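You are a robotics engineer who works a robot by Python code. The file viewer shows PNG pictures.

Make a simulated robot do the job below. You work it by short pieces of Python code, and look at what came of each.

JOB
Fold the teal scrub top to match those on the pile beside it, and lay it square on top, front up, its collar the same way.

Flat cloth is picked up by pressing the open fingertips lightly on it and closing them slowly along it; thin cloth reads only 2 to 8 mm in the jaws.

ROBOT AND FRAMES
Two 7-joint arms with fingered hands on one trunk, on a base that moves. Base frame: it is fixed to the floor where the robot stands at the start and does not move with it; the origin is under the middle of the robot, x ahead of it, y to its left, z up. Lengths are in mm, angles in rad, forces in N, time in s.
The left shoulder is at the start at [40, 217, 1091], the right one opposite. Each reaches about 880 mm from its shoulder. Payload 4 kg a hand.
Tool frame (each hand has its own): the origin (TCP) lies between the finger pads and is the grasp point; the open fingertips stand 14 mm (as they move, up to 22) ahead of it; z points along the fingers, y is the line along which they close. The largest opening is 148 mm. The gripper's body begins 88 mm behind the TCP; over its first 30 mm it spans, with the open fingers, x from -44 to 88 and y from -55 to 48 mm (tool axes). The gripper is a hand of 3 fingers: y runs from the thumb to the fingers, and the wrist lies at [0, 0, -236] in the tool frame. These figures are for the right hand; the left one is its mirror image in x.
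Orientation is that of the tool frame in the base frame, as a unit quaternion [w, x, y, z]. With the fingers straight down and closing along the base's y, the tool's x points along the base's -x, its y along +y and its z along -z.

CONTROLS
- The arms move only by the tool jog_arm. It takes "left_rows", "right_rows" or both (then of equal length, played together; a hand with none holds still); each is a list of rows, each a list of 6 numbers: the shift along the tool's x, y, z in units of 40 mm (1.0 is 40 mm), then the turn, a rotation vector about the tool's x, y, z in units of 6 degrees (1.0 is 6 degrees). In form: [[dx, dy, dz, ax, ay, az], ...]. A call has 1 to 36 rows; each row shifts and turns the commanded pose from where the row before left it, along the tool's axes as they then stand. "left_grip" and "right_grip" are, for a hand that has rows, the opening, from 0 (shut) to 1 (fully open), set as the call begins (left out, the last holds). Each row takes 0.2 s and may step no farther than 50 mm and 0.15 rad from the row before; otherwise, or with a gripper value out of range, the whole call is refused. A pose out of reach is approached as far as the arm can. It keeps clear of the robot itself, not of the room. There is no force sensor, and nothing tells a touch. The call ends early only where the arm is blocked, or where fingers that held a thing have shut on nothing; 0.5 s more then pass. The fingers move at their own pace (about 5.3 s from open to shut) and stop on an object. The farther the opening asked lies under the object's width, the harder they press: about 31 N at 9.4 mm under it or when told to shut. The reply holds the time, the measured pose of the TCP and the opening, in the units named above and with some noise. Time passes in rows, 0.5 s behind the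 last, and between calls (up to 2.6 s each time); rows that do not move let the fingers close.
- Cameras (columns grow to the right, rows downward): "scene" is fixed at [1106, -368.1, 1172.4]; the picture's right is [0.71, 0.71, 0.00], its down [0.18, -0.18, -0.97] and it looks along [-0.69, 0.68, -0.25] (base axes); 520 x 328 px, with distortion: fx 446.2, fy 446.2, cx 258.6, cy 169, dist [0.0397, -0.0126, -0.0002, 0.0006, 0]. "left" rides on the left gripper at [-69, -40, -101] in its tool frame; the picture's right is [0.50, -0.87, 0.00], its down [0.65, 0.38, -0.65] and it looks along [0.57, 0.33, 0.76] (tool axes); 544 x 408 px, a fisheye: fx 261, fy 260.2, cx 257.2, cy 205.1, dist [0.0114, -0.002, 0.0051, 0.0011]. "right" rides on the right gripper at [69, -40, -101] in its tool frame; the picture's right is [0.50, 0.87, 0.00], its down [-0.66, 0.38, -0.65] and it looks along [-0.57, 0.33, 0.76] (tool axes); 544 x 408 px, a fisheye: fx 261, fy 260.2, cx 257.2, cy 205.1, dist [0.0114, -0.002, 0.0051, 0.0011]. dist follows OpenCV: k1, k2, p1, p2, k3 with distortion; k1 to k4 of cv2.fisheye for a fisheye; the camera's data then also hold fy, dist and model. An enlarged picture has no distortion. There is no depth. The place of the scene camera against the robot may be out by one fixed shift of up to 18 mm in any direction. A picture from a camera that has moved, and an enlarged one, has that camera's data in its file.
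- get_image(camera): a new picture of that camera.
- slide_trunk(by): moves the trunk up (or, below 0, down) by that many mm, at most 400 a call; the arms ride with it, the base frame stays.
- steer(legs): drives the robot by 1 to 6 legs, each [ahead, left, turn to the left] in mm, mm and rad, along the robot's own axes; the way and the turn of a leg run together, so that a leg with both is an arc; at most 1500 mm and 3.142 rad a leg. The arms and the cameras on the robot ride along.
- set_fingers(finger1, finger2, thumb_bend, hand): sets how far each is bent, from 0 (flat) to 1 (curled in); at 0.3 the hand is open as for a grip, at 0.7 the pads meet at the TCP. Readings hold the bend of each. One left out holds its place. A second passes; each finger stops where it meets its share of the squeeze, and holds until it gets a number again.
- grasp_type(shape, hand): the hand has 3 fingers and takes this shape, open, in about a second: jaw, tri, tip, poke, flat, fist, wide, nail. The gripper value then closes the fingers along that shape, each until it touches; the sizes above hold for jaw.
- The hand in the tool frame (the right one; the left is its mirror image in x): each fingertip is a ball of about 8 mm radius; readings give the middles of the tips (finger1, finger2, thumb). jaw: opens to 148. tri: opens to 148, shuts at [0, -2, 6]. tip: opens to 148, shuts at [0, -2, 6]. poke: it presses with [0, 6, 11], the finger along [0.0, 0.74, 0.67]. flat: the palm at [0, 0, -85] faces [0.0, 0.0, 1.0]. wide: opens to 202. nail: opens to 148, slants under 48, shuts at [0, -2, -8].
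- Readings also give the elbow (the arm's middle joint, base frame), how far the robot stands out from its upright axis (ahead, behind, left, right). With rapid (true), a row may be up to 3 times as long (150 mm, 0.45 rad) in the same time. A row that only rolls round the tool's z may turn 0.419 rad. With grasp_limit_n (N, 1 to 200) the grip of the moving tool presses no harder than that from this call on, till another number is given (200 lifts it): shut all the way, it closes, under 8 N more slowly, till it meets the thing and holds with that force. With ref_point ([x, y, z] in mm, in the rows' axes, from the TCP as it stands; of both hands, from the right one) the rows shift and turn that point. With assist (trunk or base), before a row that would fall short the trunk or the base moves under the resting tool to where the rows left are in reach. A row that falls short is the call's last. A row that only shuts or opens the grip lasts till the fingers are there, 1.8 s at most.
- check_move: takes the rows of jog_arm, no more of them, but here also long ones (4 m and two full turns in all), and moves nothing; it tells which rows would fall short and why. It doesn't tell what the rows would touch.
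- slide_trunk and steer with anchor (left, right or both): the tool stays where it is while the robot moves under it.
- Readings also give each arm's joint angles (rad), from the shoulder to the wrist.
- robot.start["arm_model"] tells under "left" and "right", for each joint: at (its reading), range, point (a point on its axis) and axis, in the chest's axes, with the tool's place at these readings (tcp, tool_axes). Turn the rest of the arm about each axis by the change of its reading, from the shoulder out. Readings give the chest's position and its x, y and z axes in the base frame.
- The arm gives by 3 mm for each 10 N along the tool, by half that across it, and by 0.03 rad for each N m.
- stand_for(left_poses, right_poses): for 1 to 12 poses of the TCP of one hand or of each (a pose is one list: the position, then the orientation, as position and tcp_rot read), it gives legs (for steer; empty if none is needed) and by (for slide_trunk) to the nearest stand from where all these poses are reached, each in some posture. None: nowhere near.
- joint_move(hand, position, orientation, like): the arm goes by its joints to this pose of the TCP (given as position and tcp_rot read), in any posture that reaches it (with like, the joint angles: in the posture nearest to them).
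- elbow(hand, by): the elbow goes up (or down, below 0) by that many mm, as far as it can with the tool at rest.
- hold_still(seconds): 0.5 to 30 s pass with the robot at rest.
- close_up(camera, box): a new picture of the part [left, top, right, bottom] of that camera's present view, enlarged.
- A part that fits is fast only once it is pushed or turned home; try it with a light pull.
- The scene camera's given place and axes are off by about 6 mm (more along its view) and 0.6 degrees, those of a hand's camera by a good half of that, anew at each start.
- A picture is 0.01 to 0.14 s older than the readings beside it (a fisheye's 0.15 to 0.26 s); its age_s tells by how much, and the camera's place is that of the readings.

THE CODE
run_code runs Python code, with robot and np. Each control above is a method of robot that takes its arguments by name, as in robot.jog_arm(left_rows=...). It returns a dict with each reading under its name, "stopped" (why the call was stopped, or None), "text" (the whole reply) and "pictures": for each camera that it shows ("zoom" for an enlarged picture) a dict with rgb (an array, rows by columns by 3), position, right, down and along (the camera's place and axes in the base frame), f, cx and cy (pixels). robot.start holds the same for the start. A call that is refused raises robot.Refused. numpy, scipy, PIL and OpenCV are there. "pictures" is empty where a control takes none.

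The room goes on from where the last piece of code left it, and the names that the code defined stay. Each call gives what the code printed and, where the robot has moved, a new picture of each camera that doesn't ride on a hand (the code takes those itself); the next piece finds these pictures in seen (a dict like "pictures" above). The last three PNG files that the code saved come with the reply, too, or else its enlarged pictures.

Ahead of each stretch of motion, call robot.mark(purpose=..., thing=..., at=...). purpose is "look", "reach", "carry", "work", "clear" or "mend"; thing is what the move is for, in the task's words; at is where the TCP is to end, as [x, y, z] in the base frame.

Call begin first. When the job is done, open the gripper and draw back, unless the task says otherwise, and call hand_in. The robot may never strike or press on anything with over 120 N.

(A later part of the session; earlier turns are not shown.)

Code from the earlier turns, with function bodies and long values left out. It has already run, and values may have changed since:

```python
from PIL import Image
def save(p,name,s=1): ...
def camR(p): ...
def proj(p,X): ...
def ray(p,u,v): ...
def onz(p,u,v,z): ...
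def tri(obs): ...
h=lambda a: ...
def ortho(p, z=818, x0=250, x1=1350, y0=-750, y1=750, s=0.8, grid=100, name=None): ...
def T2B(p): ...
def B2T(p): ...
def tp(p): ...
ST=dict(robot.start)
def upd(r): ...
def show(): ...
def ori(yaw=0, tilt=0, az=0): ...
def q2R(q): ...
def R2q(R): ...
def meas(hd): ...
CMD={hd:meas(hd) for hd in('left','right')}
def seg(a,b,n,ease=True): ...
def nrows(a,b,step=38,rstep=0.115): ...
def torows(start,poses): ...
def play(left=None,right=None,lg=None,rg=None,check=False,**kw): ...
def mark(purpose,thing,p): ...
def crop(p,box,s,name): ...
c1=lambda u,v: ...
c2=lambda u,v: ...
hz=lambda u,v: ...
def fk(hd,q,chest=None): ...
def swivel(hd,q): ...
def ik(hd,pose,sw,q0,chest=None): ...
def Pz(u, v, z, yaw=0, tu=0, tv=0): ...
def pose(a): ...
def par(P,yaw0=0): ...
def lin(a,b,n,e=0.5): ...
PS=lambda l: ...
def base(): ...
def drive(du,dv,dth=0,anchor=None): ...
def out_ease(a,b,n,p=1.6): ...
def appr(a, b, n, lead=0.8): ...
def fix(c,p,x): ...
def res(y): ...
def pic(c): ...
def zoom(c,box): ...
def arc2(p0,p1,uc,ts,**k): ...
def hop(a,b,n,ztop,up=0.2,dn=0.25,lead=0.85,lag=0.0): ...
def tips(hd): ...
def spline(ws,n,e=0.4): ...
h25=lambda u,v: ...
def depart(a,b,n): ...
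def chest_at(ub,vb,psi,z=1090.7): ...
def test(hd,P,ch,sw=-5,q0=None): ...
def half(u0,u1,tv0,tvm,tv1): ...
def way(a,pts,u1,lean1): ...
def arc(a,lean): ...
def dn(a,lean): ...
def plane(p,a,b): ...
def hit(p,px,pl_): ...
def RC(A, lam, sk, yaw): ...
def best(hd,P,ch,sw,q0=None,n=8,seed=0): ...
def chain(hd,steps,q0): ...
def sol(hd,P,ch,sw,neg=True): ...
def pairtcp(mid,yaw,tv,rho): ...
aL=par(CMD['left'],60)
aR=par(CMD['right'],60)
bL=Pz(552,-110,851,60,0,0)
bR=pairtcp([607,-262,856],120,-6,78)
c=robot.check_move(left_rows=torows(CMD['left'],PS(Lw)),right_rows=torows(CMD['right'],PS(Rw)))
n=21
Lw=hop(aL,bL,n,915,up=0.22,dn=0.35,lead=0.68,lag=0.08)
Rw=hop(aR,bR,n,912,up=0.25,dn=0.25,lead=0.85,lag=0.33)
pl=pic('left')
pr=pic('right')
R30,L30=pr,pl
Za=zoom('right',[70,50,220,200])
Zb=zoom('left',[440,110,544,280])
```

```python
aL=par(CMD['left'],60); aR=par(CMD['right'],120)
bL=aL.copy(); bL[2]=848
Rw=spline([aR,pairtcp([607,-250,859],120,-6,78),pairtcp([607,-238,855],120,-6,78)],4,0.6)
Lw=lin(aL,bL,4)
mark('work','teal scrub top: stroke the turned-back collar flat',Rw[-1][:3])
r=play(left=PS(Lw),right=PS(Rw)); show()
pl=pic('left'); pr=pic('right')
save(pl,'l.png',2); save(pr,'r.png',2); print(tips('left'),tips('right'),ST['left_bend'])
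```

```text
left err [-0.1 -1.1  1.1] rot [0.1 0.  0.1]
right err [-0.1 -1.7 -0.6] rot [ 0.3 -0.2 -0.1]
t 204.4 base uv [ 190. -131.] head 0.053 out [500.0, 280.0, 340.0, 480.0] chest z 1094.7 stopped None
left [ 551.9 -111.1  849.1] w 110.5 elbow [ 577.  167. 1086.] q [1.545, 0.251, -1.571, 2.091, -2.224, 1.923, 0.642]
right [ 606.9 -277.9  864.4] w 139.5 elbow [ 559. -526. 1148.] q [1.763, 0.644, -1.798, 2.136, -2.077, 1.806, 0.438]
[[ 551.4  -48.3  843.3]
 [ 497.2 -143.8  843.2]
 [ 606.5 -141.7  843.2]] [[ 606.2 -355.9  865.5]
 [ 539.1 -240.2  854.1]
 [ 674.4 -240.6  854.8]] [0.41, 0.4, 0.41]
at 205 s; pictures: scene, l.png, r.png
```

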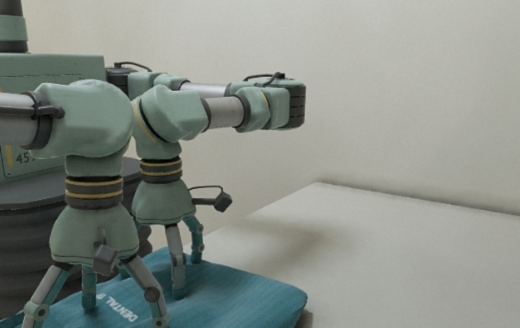

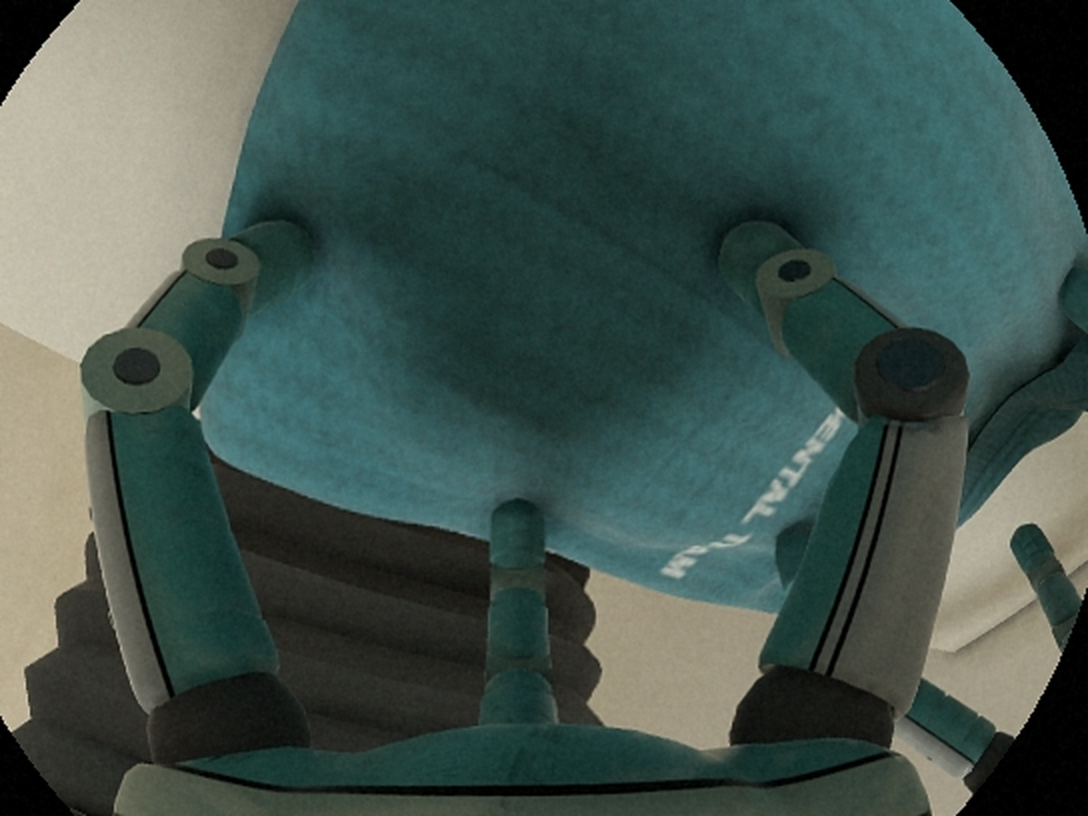

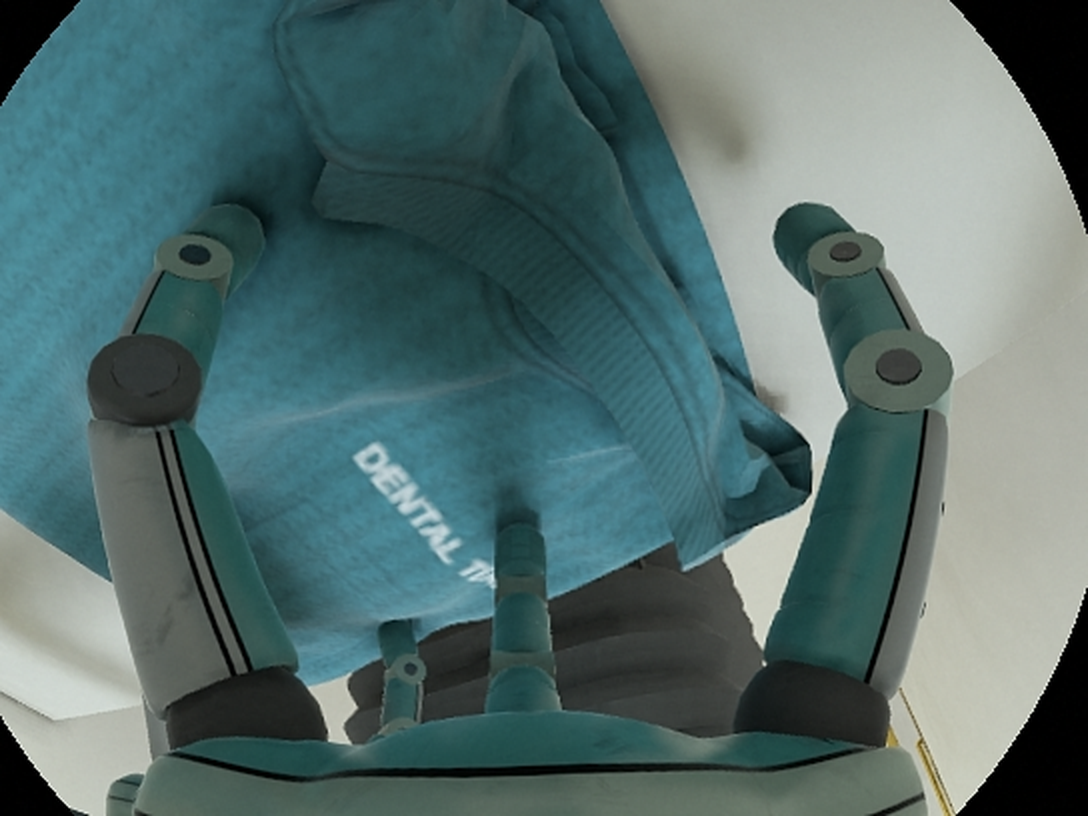

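```python
aR=par(CMD['right'],120)
Rw=spline([aR,pairtcp([612,-248,852],120,-8,78),pairtcp([613,-280,852],120,-14,78),pairtcp([613,-318,854],120,-20,78)],9,0.5)
r=play(right=PS(Rw)); show()
pl=pic('left'); pr=pic('right')
save(pl,'l.png',2); save(pr,'r.png',2); print(tips('left'),tips('right'),ST['left_bend'])
```

```text
right err [-0.3 -1.8 -0.7] rot [ 0.1 -0.1 -0. ]
t 207.1 base uv [ 190. -131.] head 0.053 out [500.0, 280.0, 340.0, 490.0] chest z 1094.7 stopped None
left [ 551.9 -111.1  849. ] w 108.8 elbow [ 577.  167. 1086.] q [1.545, 0.251, -1.571, 2.091, -2.222, 1.923, 0.641]
right [ 612.7 -354.4  872.3] w 139.5 elbow [ 547. -533. 1180.] q [1.89, 0.66, -1.99, 2.129, -2.149, 1.953, 0.3]
[[ 551.4  -48.3  843.2]
 [ 497.8 -143.2  843.7]
 [ 606.5 -141.7  843.1]] [[ 612.  -429.7  892.5]
 [ 544.9 -320.4  853.2]
 [ 680.1 -320.6  853.8]] [0.41, 0.41, 0.4]
at 207 s; pictures: scene, l.png, r.png
```

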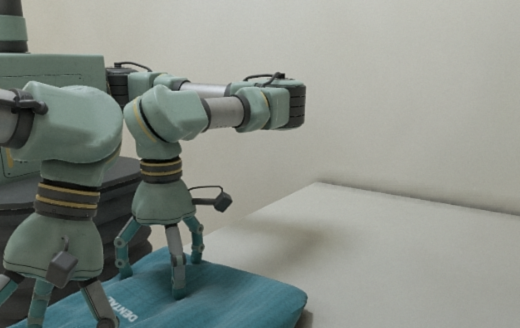

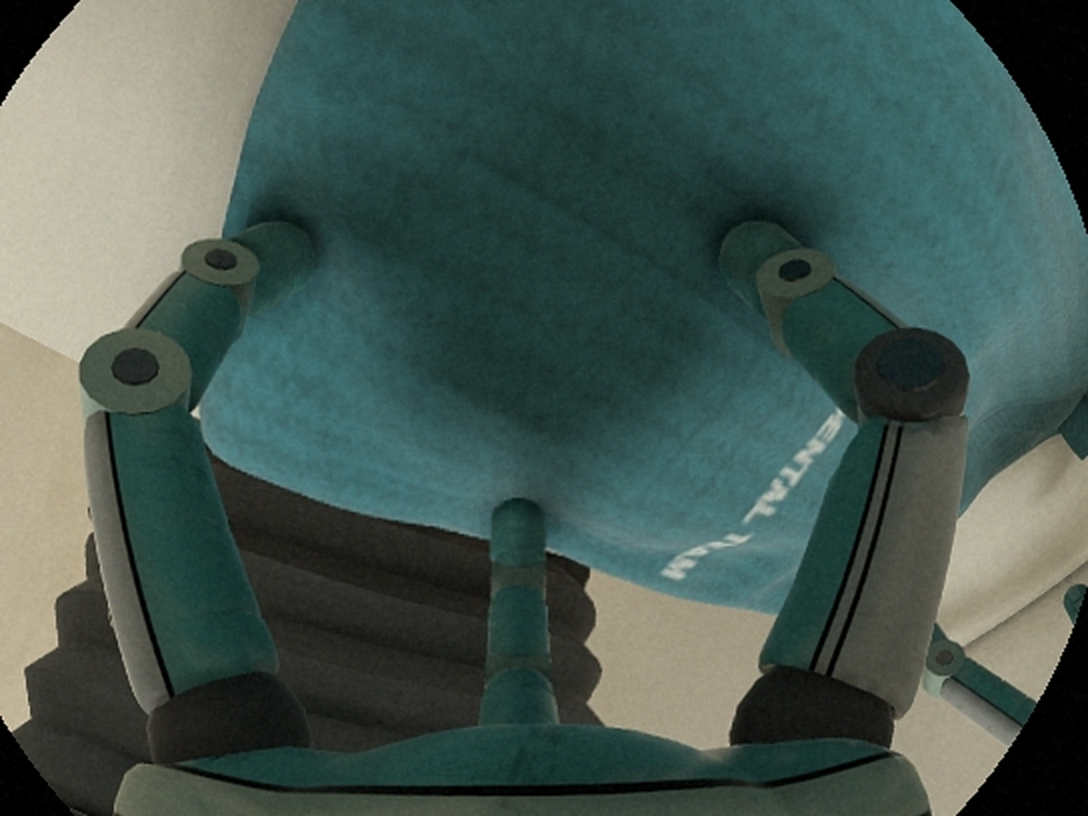

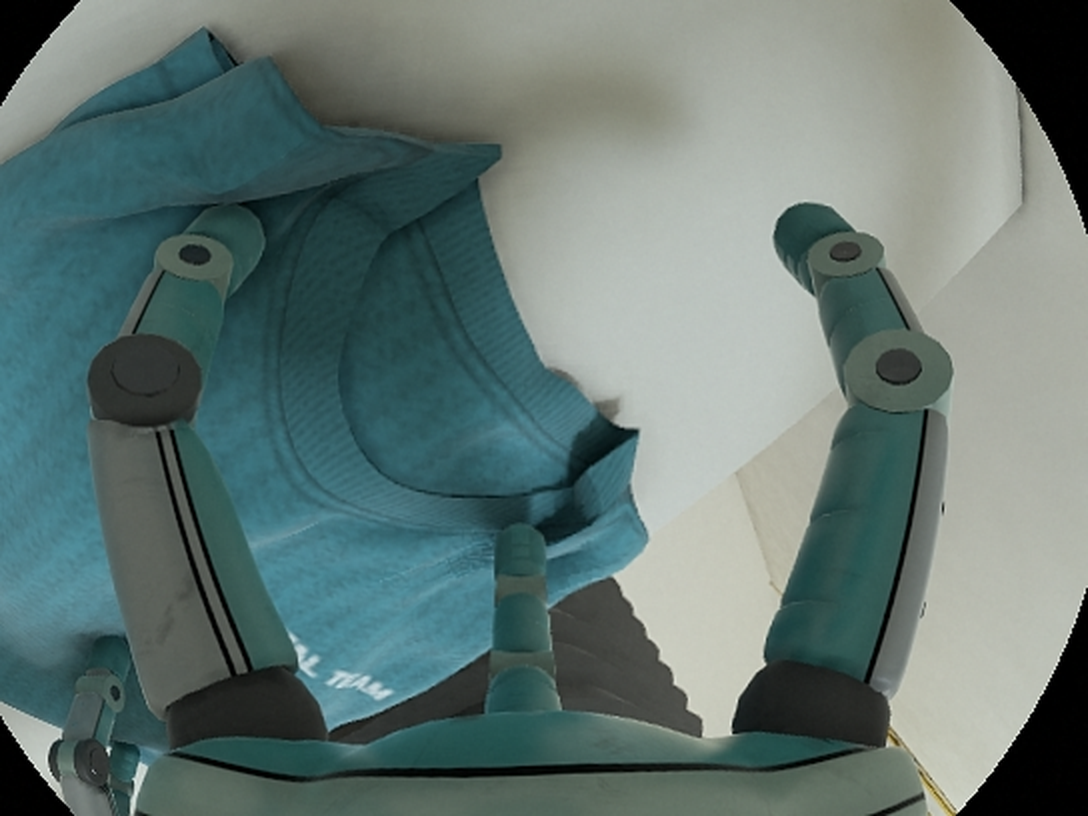

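```python
R31,L31=pr,pl
ortho(R31,840,440,800,-420,-120,3,20,'or.png');
Za=zoom('right',[210,160,350,300]); save(Za,'z1.png',1.5)
Zb=zoom('right',[20,0,260,160]); save(Zb,'z2.png',1.5)
```

```text
at 208 s; pictures: or.png, z1.png, z2.png
```

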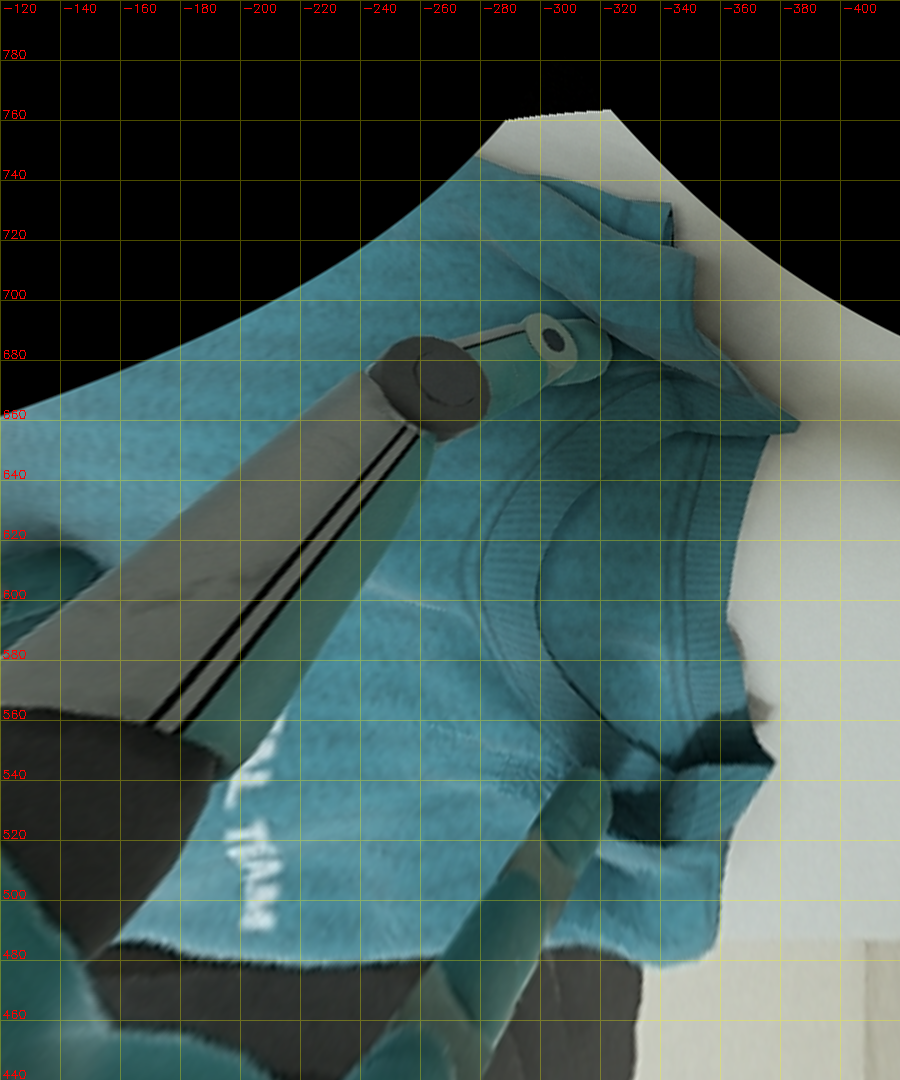

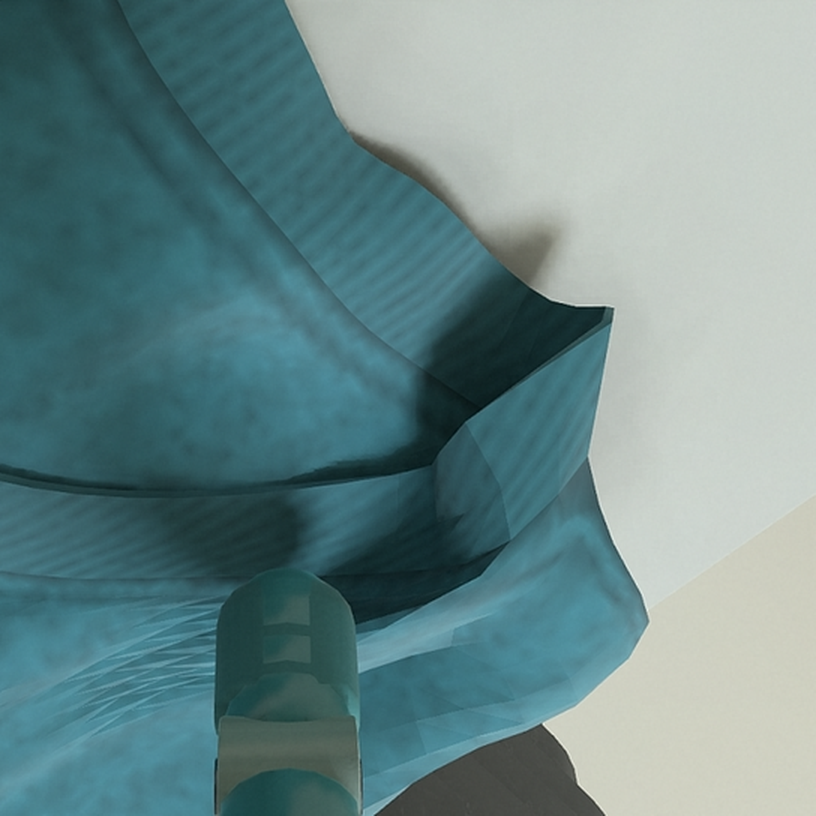

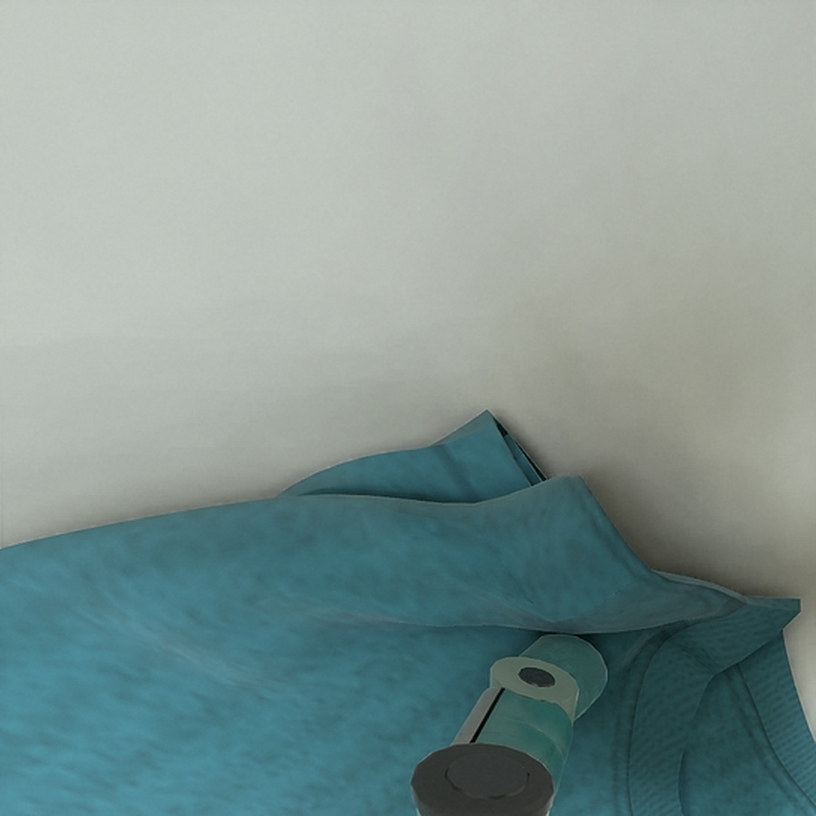

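```python
aR=par(CMD['right'],120)
Rw=spline([aR,pairtcp([603,-326,853],120,-20,78),pairtcp([597,-335,853],120,-20,78)],3,0.5)
Rw+=spline([Rw[-1],pairtcp([618,-330,853],120,-20,78),pairtcp([640,-338,855],120,-20,78)],5,0.5)
r=play(right=PS(Rw))
aR=Rw[-1]; bR=Pz(665,-250,850,120,0,0)
Rw=hop(aR,bR,12,900,up=0.3,dn=0.45,lead=0.8,lag=0.12)
mark('reach','teal scrub top: press on the collar half to turn it',bR[:3])
r=play(right=PS(Rw),rg=0.84); show()
pl=pic('left'); pr=pic('right')
save(pl,'l.png',2); save(pr,'r.png',2); print(tips('left'),tips('right'),ST['right_bend'])
```

```text
right err [ 0.1 -2.3 -1. ] rot [ 0.1  0.  -0. ]
right err [ 0.4 -1.4 -0.6] rot [0.1 0.1 0. ]
t 213.0 base uv [ 190. -131.] head 0.053 out [560.0, 280.0, 340.0, 470.0] chest z 1094.7 stopped None
left [ 551.9 -111.   849.1] w 109.8 elbow [ 577.  167. 1086.] q [1.545, 0.251, -1.571, 2.093, -2.224, 1.923, 0.642]
right [ 665.4 -251.4  849.4] w 121.0 elbow [ 568. -512. 1129.] q [1.695, 0.6, -1.77, 1.902, -2.033, 1.696, 0.3]
[[ 551.1  -47.8  842.8]
 [ 497.4 -143.5  842.9]
 [ 606.5 -141.6  843.3]] [[ 665.2 -321.8  843.3]
 [ 604.6 -216.5  843.8]
 [ 726.  -216.1  844.4]] [0.37, 0.37, 0.38]
at 213 s; pictures: scene, l.png, r.png
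```

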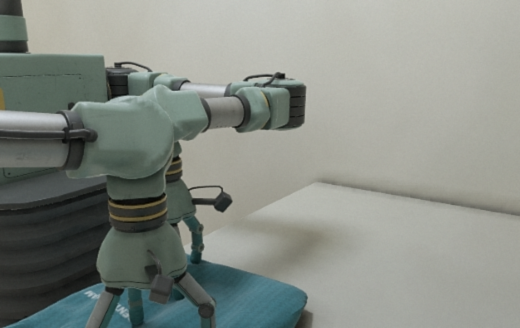

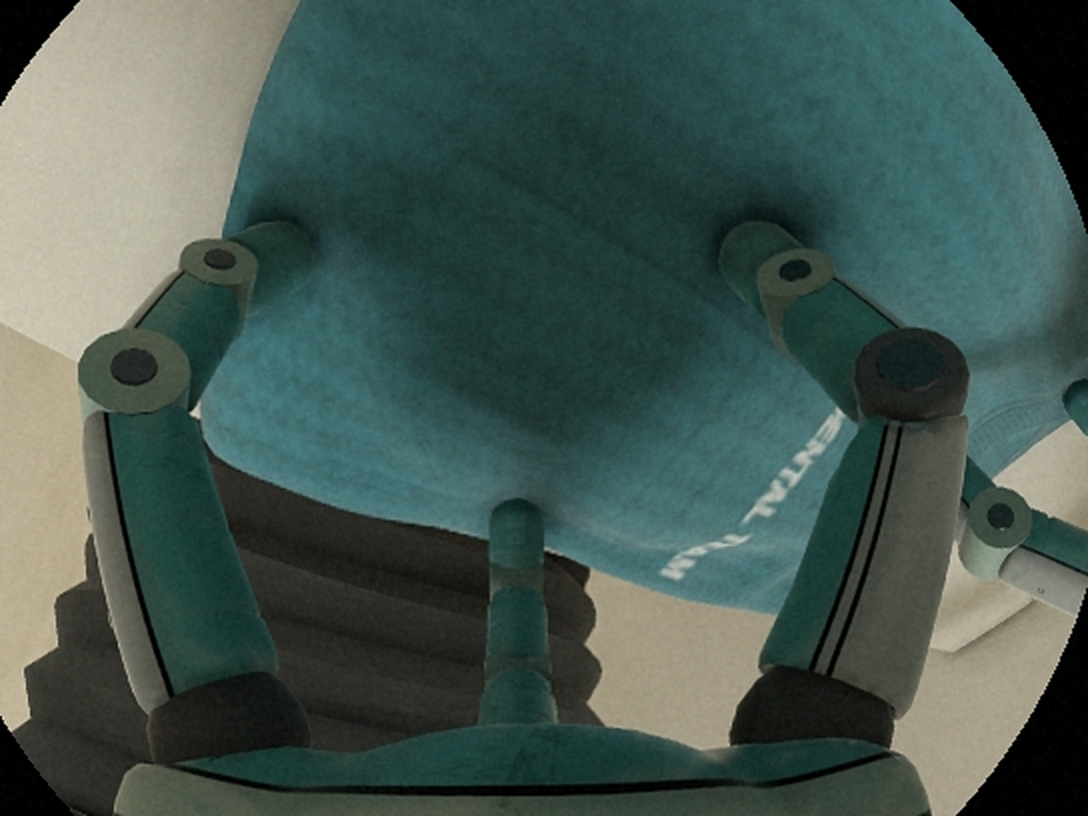

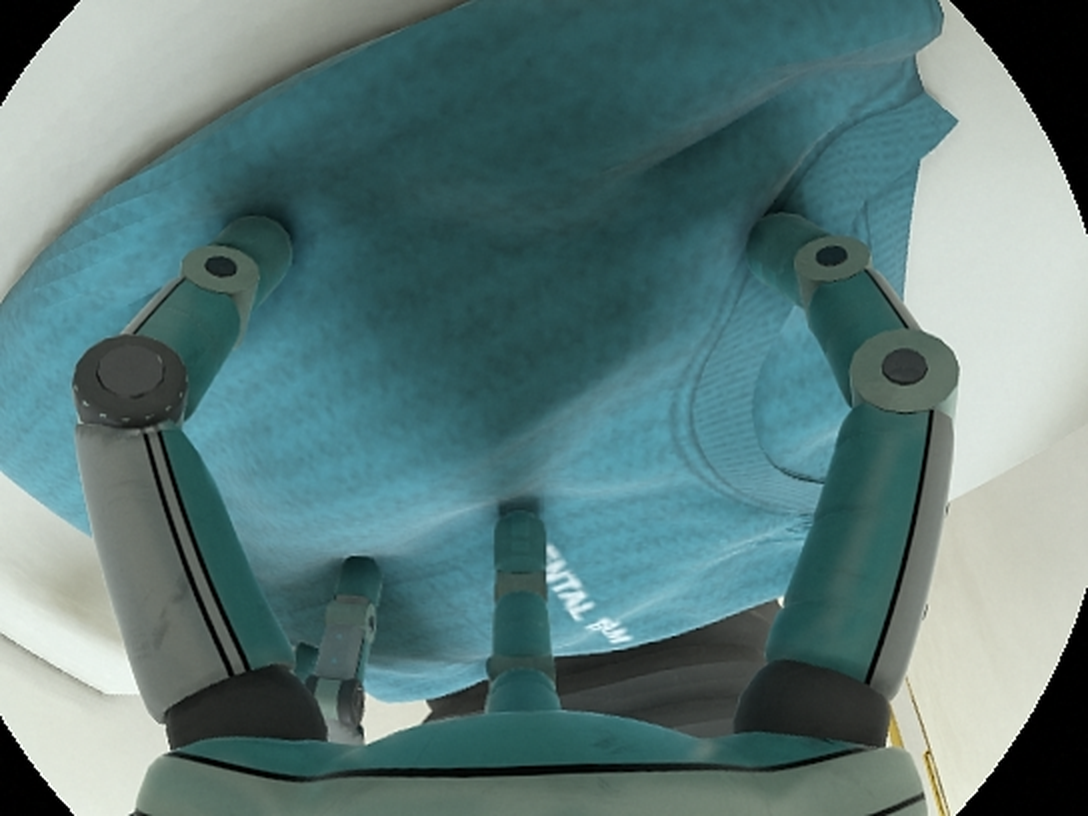

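```python
aL=par(CMD['left'],60); aR=par(CMD['right'],120)
bL=aL.copy(); bL[2]=844.5; bR=aR.copy(); bR[2]=845
mark('work','teal scrub top: turn the folded packet on the table, collar toward me',bR[:3])
r=play(left=PS(lin(aL,bL,2)),right=PS(lin(aR,bR,2)))
print(tips('left'),tips('right'),ST['left_bend'],ST['right_bend'])
C0=np.array([612,-188.])
def turnpose(a,th,C):
    c,s=np.cos(np.radians(th)),np.sin(np.radians(th)); d=a[:2]-C0
    b=a.copy(); b[:2]=C+np.array([c*d[0]-s*d[1],s*d[0]+c*d[1]]); b[3]=a[3]+th; return b
def Cof(th):
    t=-th/90
    return np.array([np.interp(t,[0,0.15,0.4,0.6,0.85,1],[612,642,672,676,668,655]),-188+20*t])
pL,pR=bL,bR
ths=-90*np.array(lin(0.,1.,26,0.4))
LwT=[turnpose(pL,t,Cof(t)) for t in ths]; RwT=[turnpose(pR,t,Cof(t)) for t in ths]
c=robot.check_move(left_rows=torows(CMD['left'],PS(LwT)),right_rows=torows(CMD['right'],PS(RwT))); print(c['text'][:300]); print(LwT[-1].round(),RwT[-1].round())
```

```text
left err [-0.  -1.2  1.5] rot [0.1 0.  0.1]
right err [ 0.2 -1.7  0.2] rot [0.1 0.1 0. ]
[[ 552.7  -47.9  839.9]
 [ 497.7 -142.2  840.2]
 [ 606.6 -141.7  840.1]] [[ 665.1 -322.   839.1]
 [ 604.5 -216.7  839.6]
 [ 725.9 -216.4  840.2]] [0.4, 0.41, 0.4] [0.37, 0.37, 0.38]
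every row is in reach
left fingertips at the last pose, as now bent (base frame): [[804.0, 31.0, 839.0], [701.0, 68.0, 839.0], [720.0, -39.0, 839.0]]
right fingertips at the last pose, as now bent (base frame): [[555.0, -127.0, 838.0], [646.0, -50.0, 838.0], [668.0, -169.0, 838.0]]
[ 733. -108.  844.  -30.    0.    0.] [ 593. -221.  845.   30.    0.    0.]
at 214 s; pictures: scene
```

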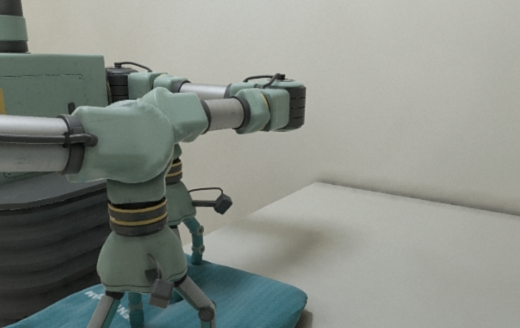

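```python
R32=pic('right'); L32=pic('left')
k=9
r=play(left=PS(LwT[:k]),right=PS(RwT[:k])); show(); print(ths[k-1])
ps=pic('scene'); pl=pic('left'); pr=pic('right')
save(ps,'s.png',2); save(pl,'l.png',2); save(pr,'r.png',2)
```

```text
left err [ 0.3 -0.9  0.7] rot [0.1 0.1 0.1]
right err [ 0.2 -1.6 -0.2] rot [ 0.4 -0.1  0. ]
t 216.7 base uv [ 190. -131.] head 0.053 out [570.0, 280.0, 350.0, 470.0] chest z 1094.7 stopped None
left [647.3 -85.3 845.2] w 108.8 elbow [ 572.  184. 1112.] q [1.627, 0.298, -1.684, 1.78, -2.086, 1.765, -0.145]
right [ 679.2 -263.1  844.8] w 124.0 elbow [ 566. -520. 1115.] q [1.646, 0.627, -1.717, 1.857, -2.08, 1.74, 0.721]
-28.64679107874374
at 217 s; pictures: scene, s.png, l.png, r.png
```

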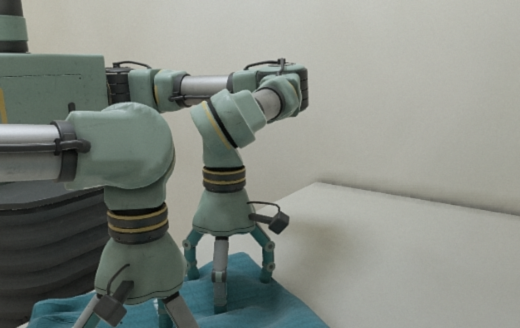

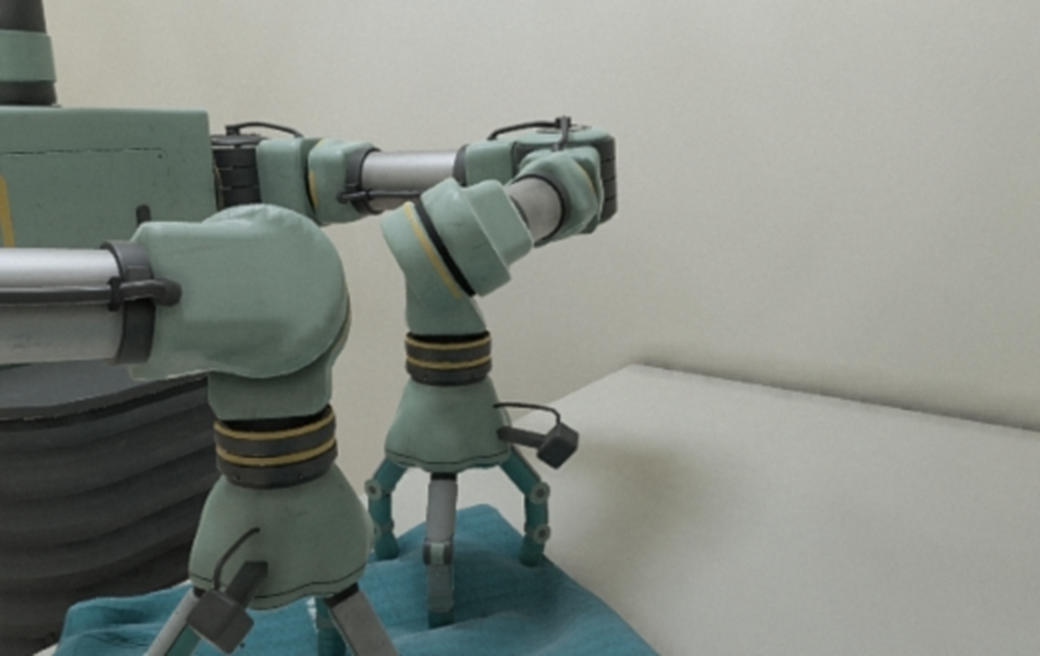

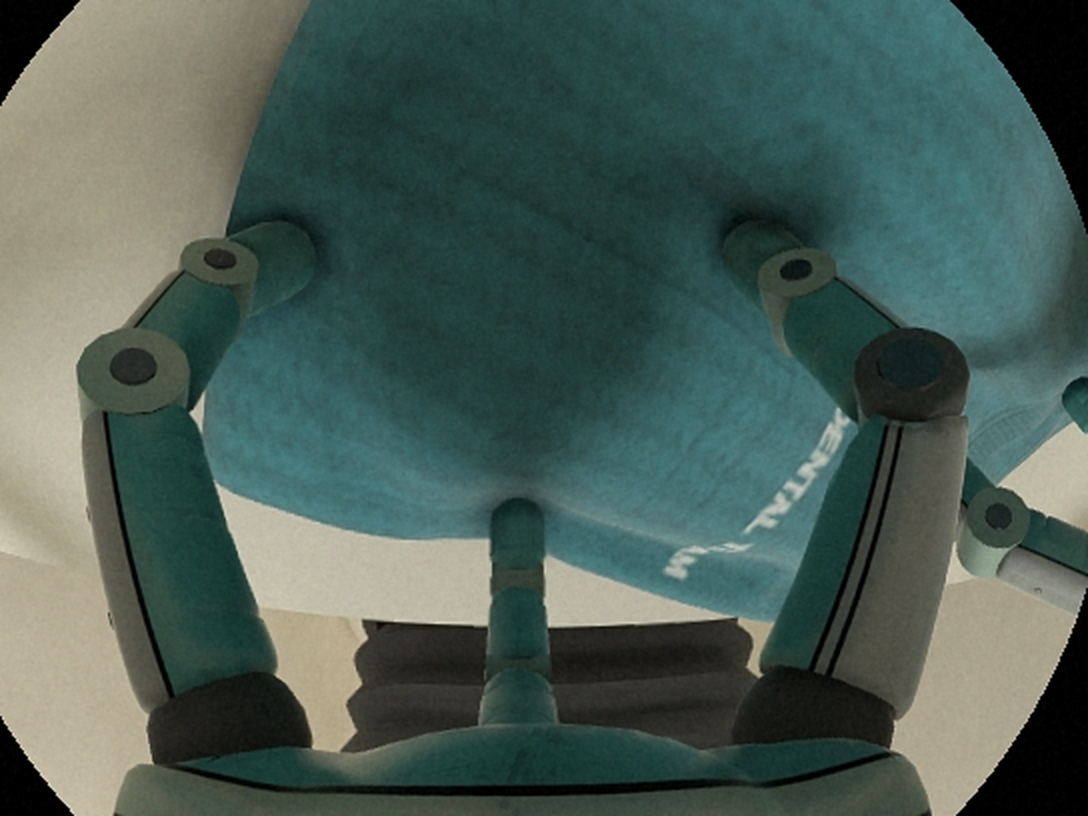

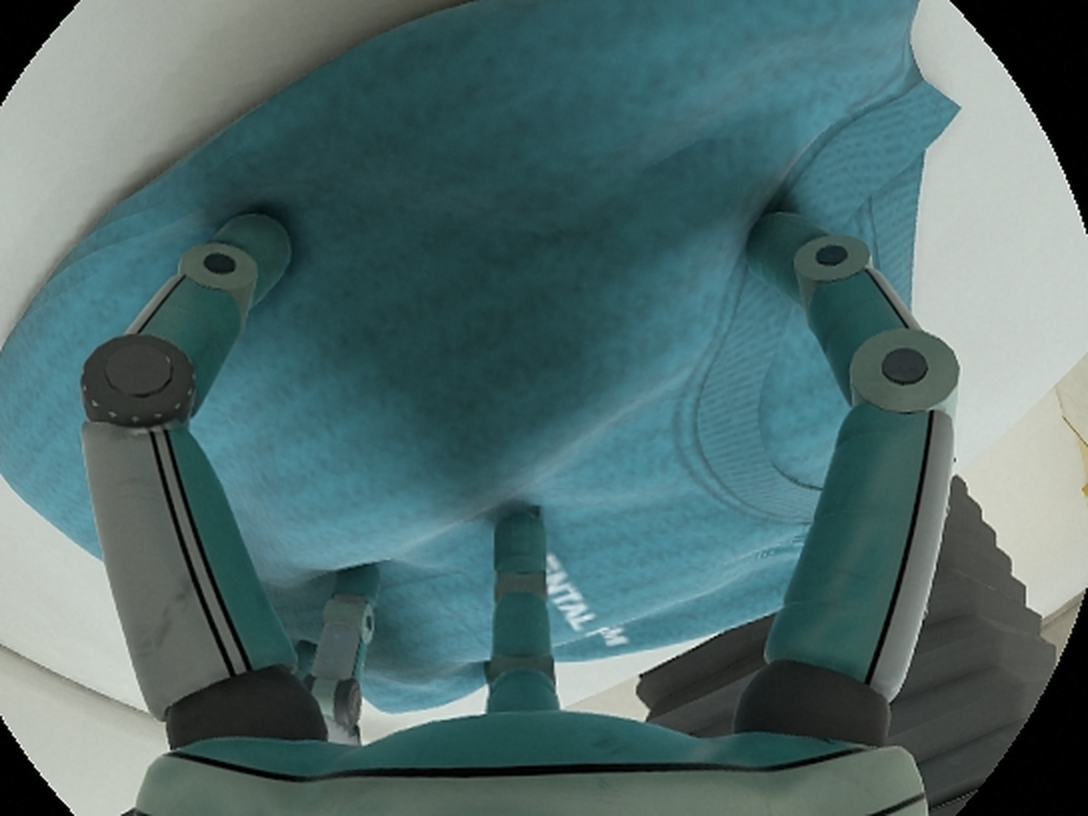

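```python
r=play(left=PS(LwT[k:]),right=PS(RwT[k:])); show()
ps=pic('scene'); pl=pic('left'); pr=pic('right')
save(pl,'l.png',2); save(pr,'r.png',2)
a=ortho(pl,838,400,860,-360,20,2,20); b=ortho(pr,838,400,860,-360,20,2,20); Image.fromarray(np.hstack([a,b])).save('o1.png')
```

```text
left err [ 0.8 -1.8  1. ] rot [0.2 0.2 0.2]
right err [ 0.2 -1.4 -0.7] rot [ 0.1 -0.1  0. ]
t 220.8 base uv [ 190. -131.] head 0.053 out [620.0, 280.0, 300.0, 450.0] chest z 1094.7 stopped None
left [ 733.8 -109.8  845.5] w 109.0 elbow [ 582.  122. 1134.] q [1.695, 0.126, -1.822, 1.326, -1.888, 1.649, -1.473]
right [ 593.2 -222.4  844.3] w 123.5 elbow [ 574. -501. 1073.] q [1.497, 0.571, -1.525, 2.15, -2.267, 1.963, 2.035]
at 221 s; pictures: scene, l.png, r.png, o1.png
```

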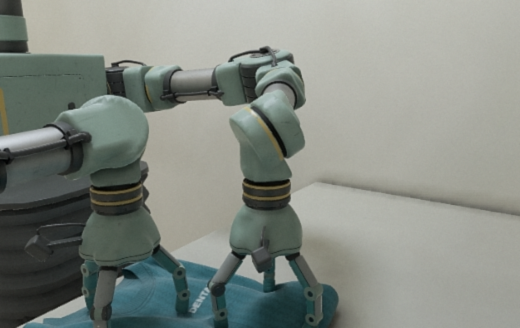

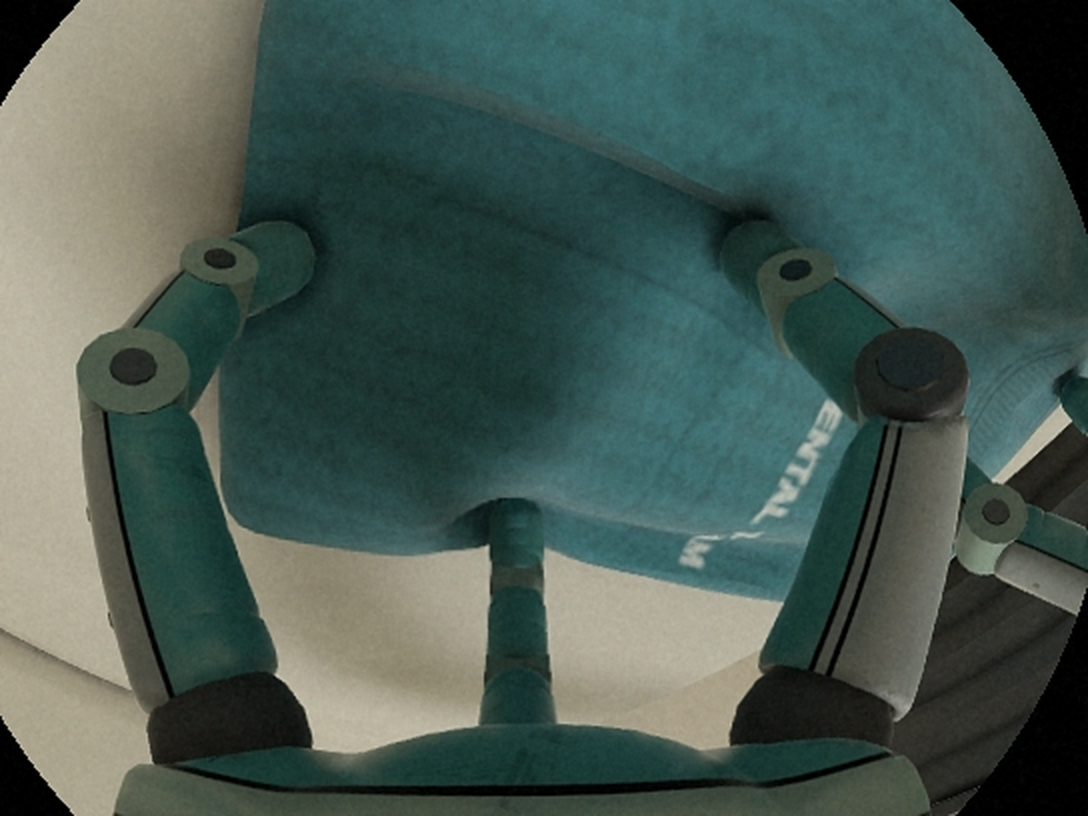

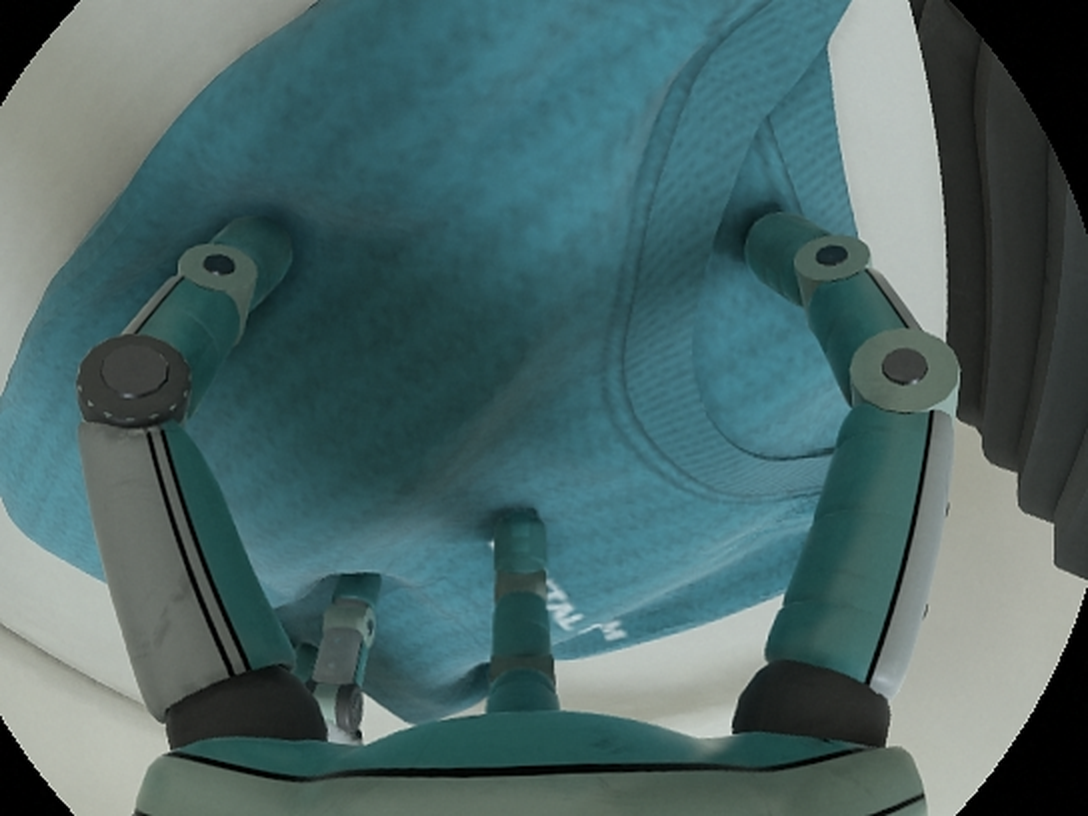

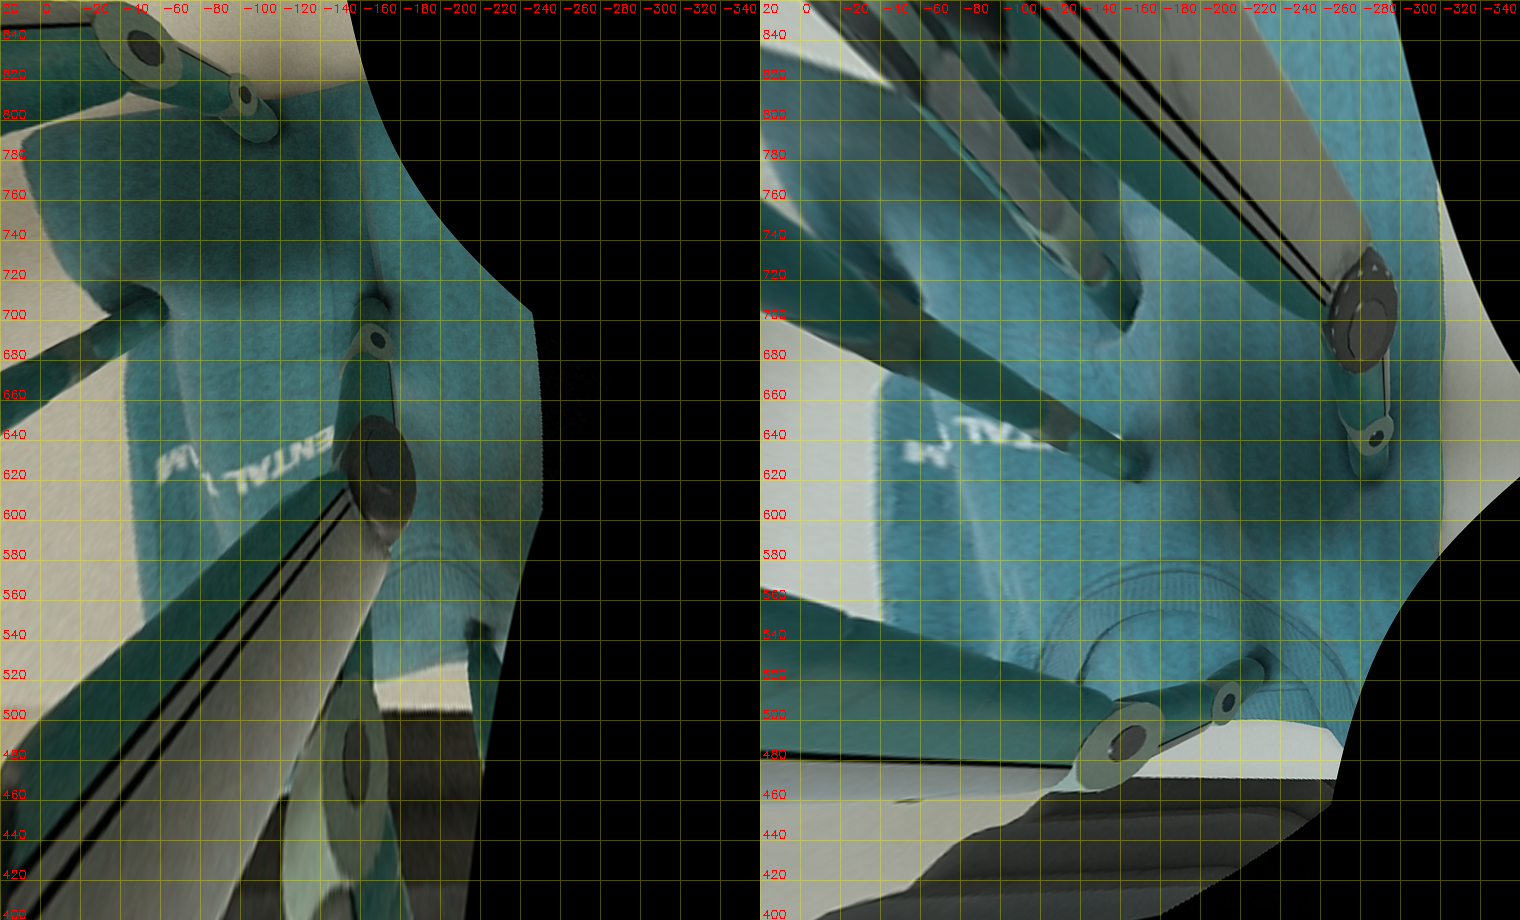

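```python
aL=par(CMD['left'],-30); aR=par(CMD['right'],30)
bL=aL.copy(); bL[2]-=0.5; bR=aR.copy(); bR[2]-=3
mark('work','teal scrub top: slide its collar end over the table edge',[505,-240,842])
r=play(left=PS(lin(aL,bL,1)),right=PS(lin(aR,bR,1)))
zL,zR=CMD['left'][0][2],CMD['right'][0][2]
r=drive(-88,0,-0.053); print(r['text'][:200]); show()
ps=pic('scene'); pl=pic('left'); pr=pic('right')
save(pl,'l.png',2); save(pr,'r.png',2)
a=ortho(pl,830,340,800,-380,0,2,20); b=ortho(pr,830,340,800,-380,0,2,20); Image.fromarray(np.hstack([a,b])).save('o1.png')
```

```text
left err [ 0.7 -2.   1.4] rot [0.2 0.2 0.2]
right err [-0.  -1.6  0.6] rot [ 0.2 -0.2  0. ]
time: 225.8
left_position: [661.4, -24.4, 844.8]
left_tcp_rot: [-0.002, 0.199, 0.98, 0.001]
left_width: 109.5
left_shape: jaw
left_bend: [0.4, 0.4, 0.4]
left_fingertips: [[-54.9, 31.6, 5.9], [54.0, 31
t 225.8 base uv [ 103. -132.] head -0.003 out [620.0, 280.0, 300.0, 450.0] chest z 1094.7 stopped None
left [ 646.9 -139.8  844.8] w 109.5 elbow [ 508.  100. 1133.] q [1.693, 0.126, -1.822, 1.326, -1.888, 1.648, -1.473]
right [ 500.2 -244.9  842. ] w 123.0 elbow [ 466. -522. 1072.] q [1.494, 0.571, -1.529, 2.15, -2.272, 1.962, 2.039]
at 226 s; pictures: scene, l.png, r.png, o1.png
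```

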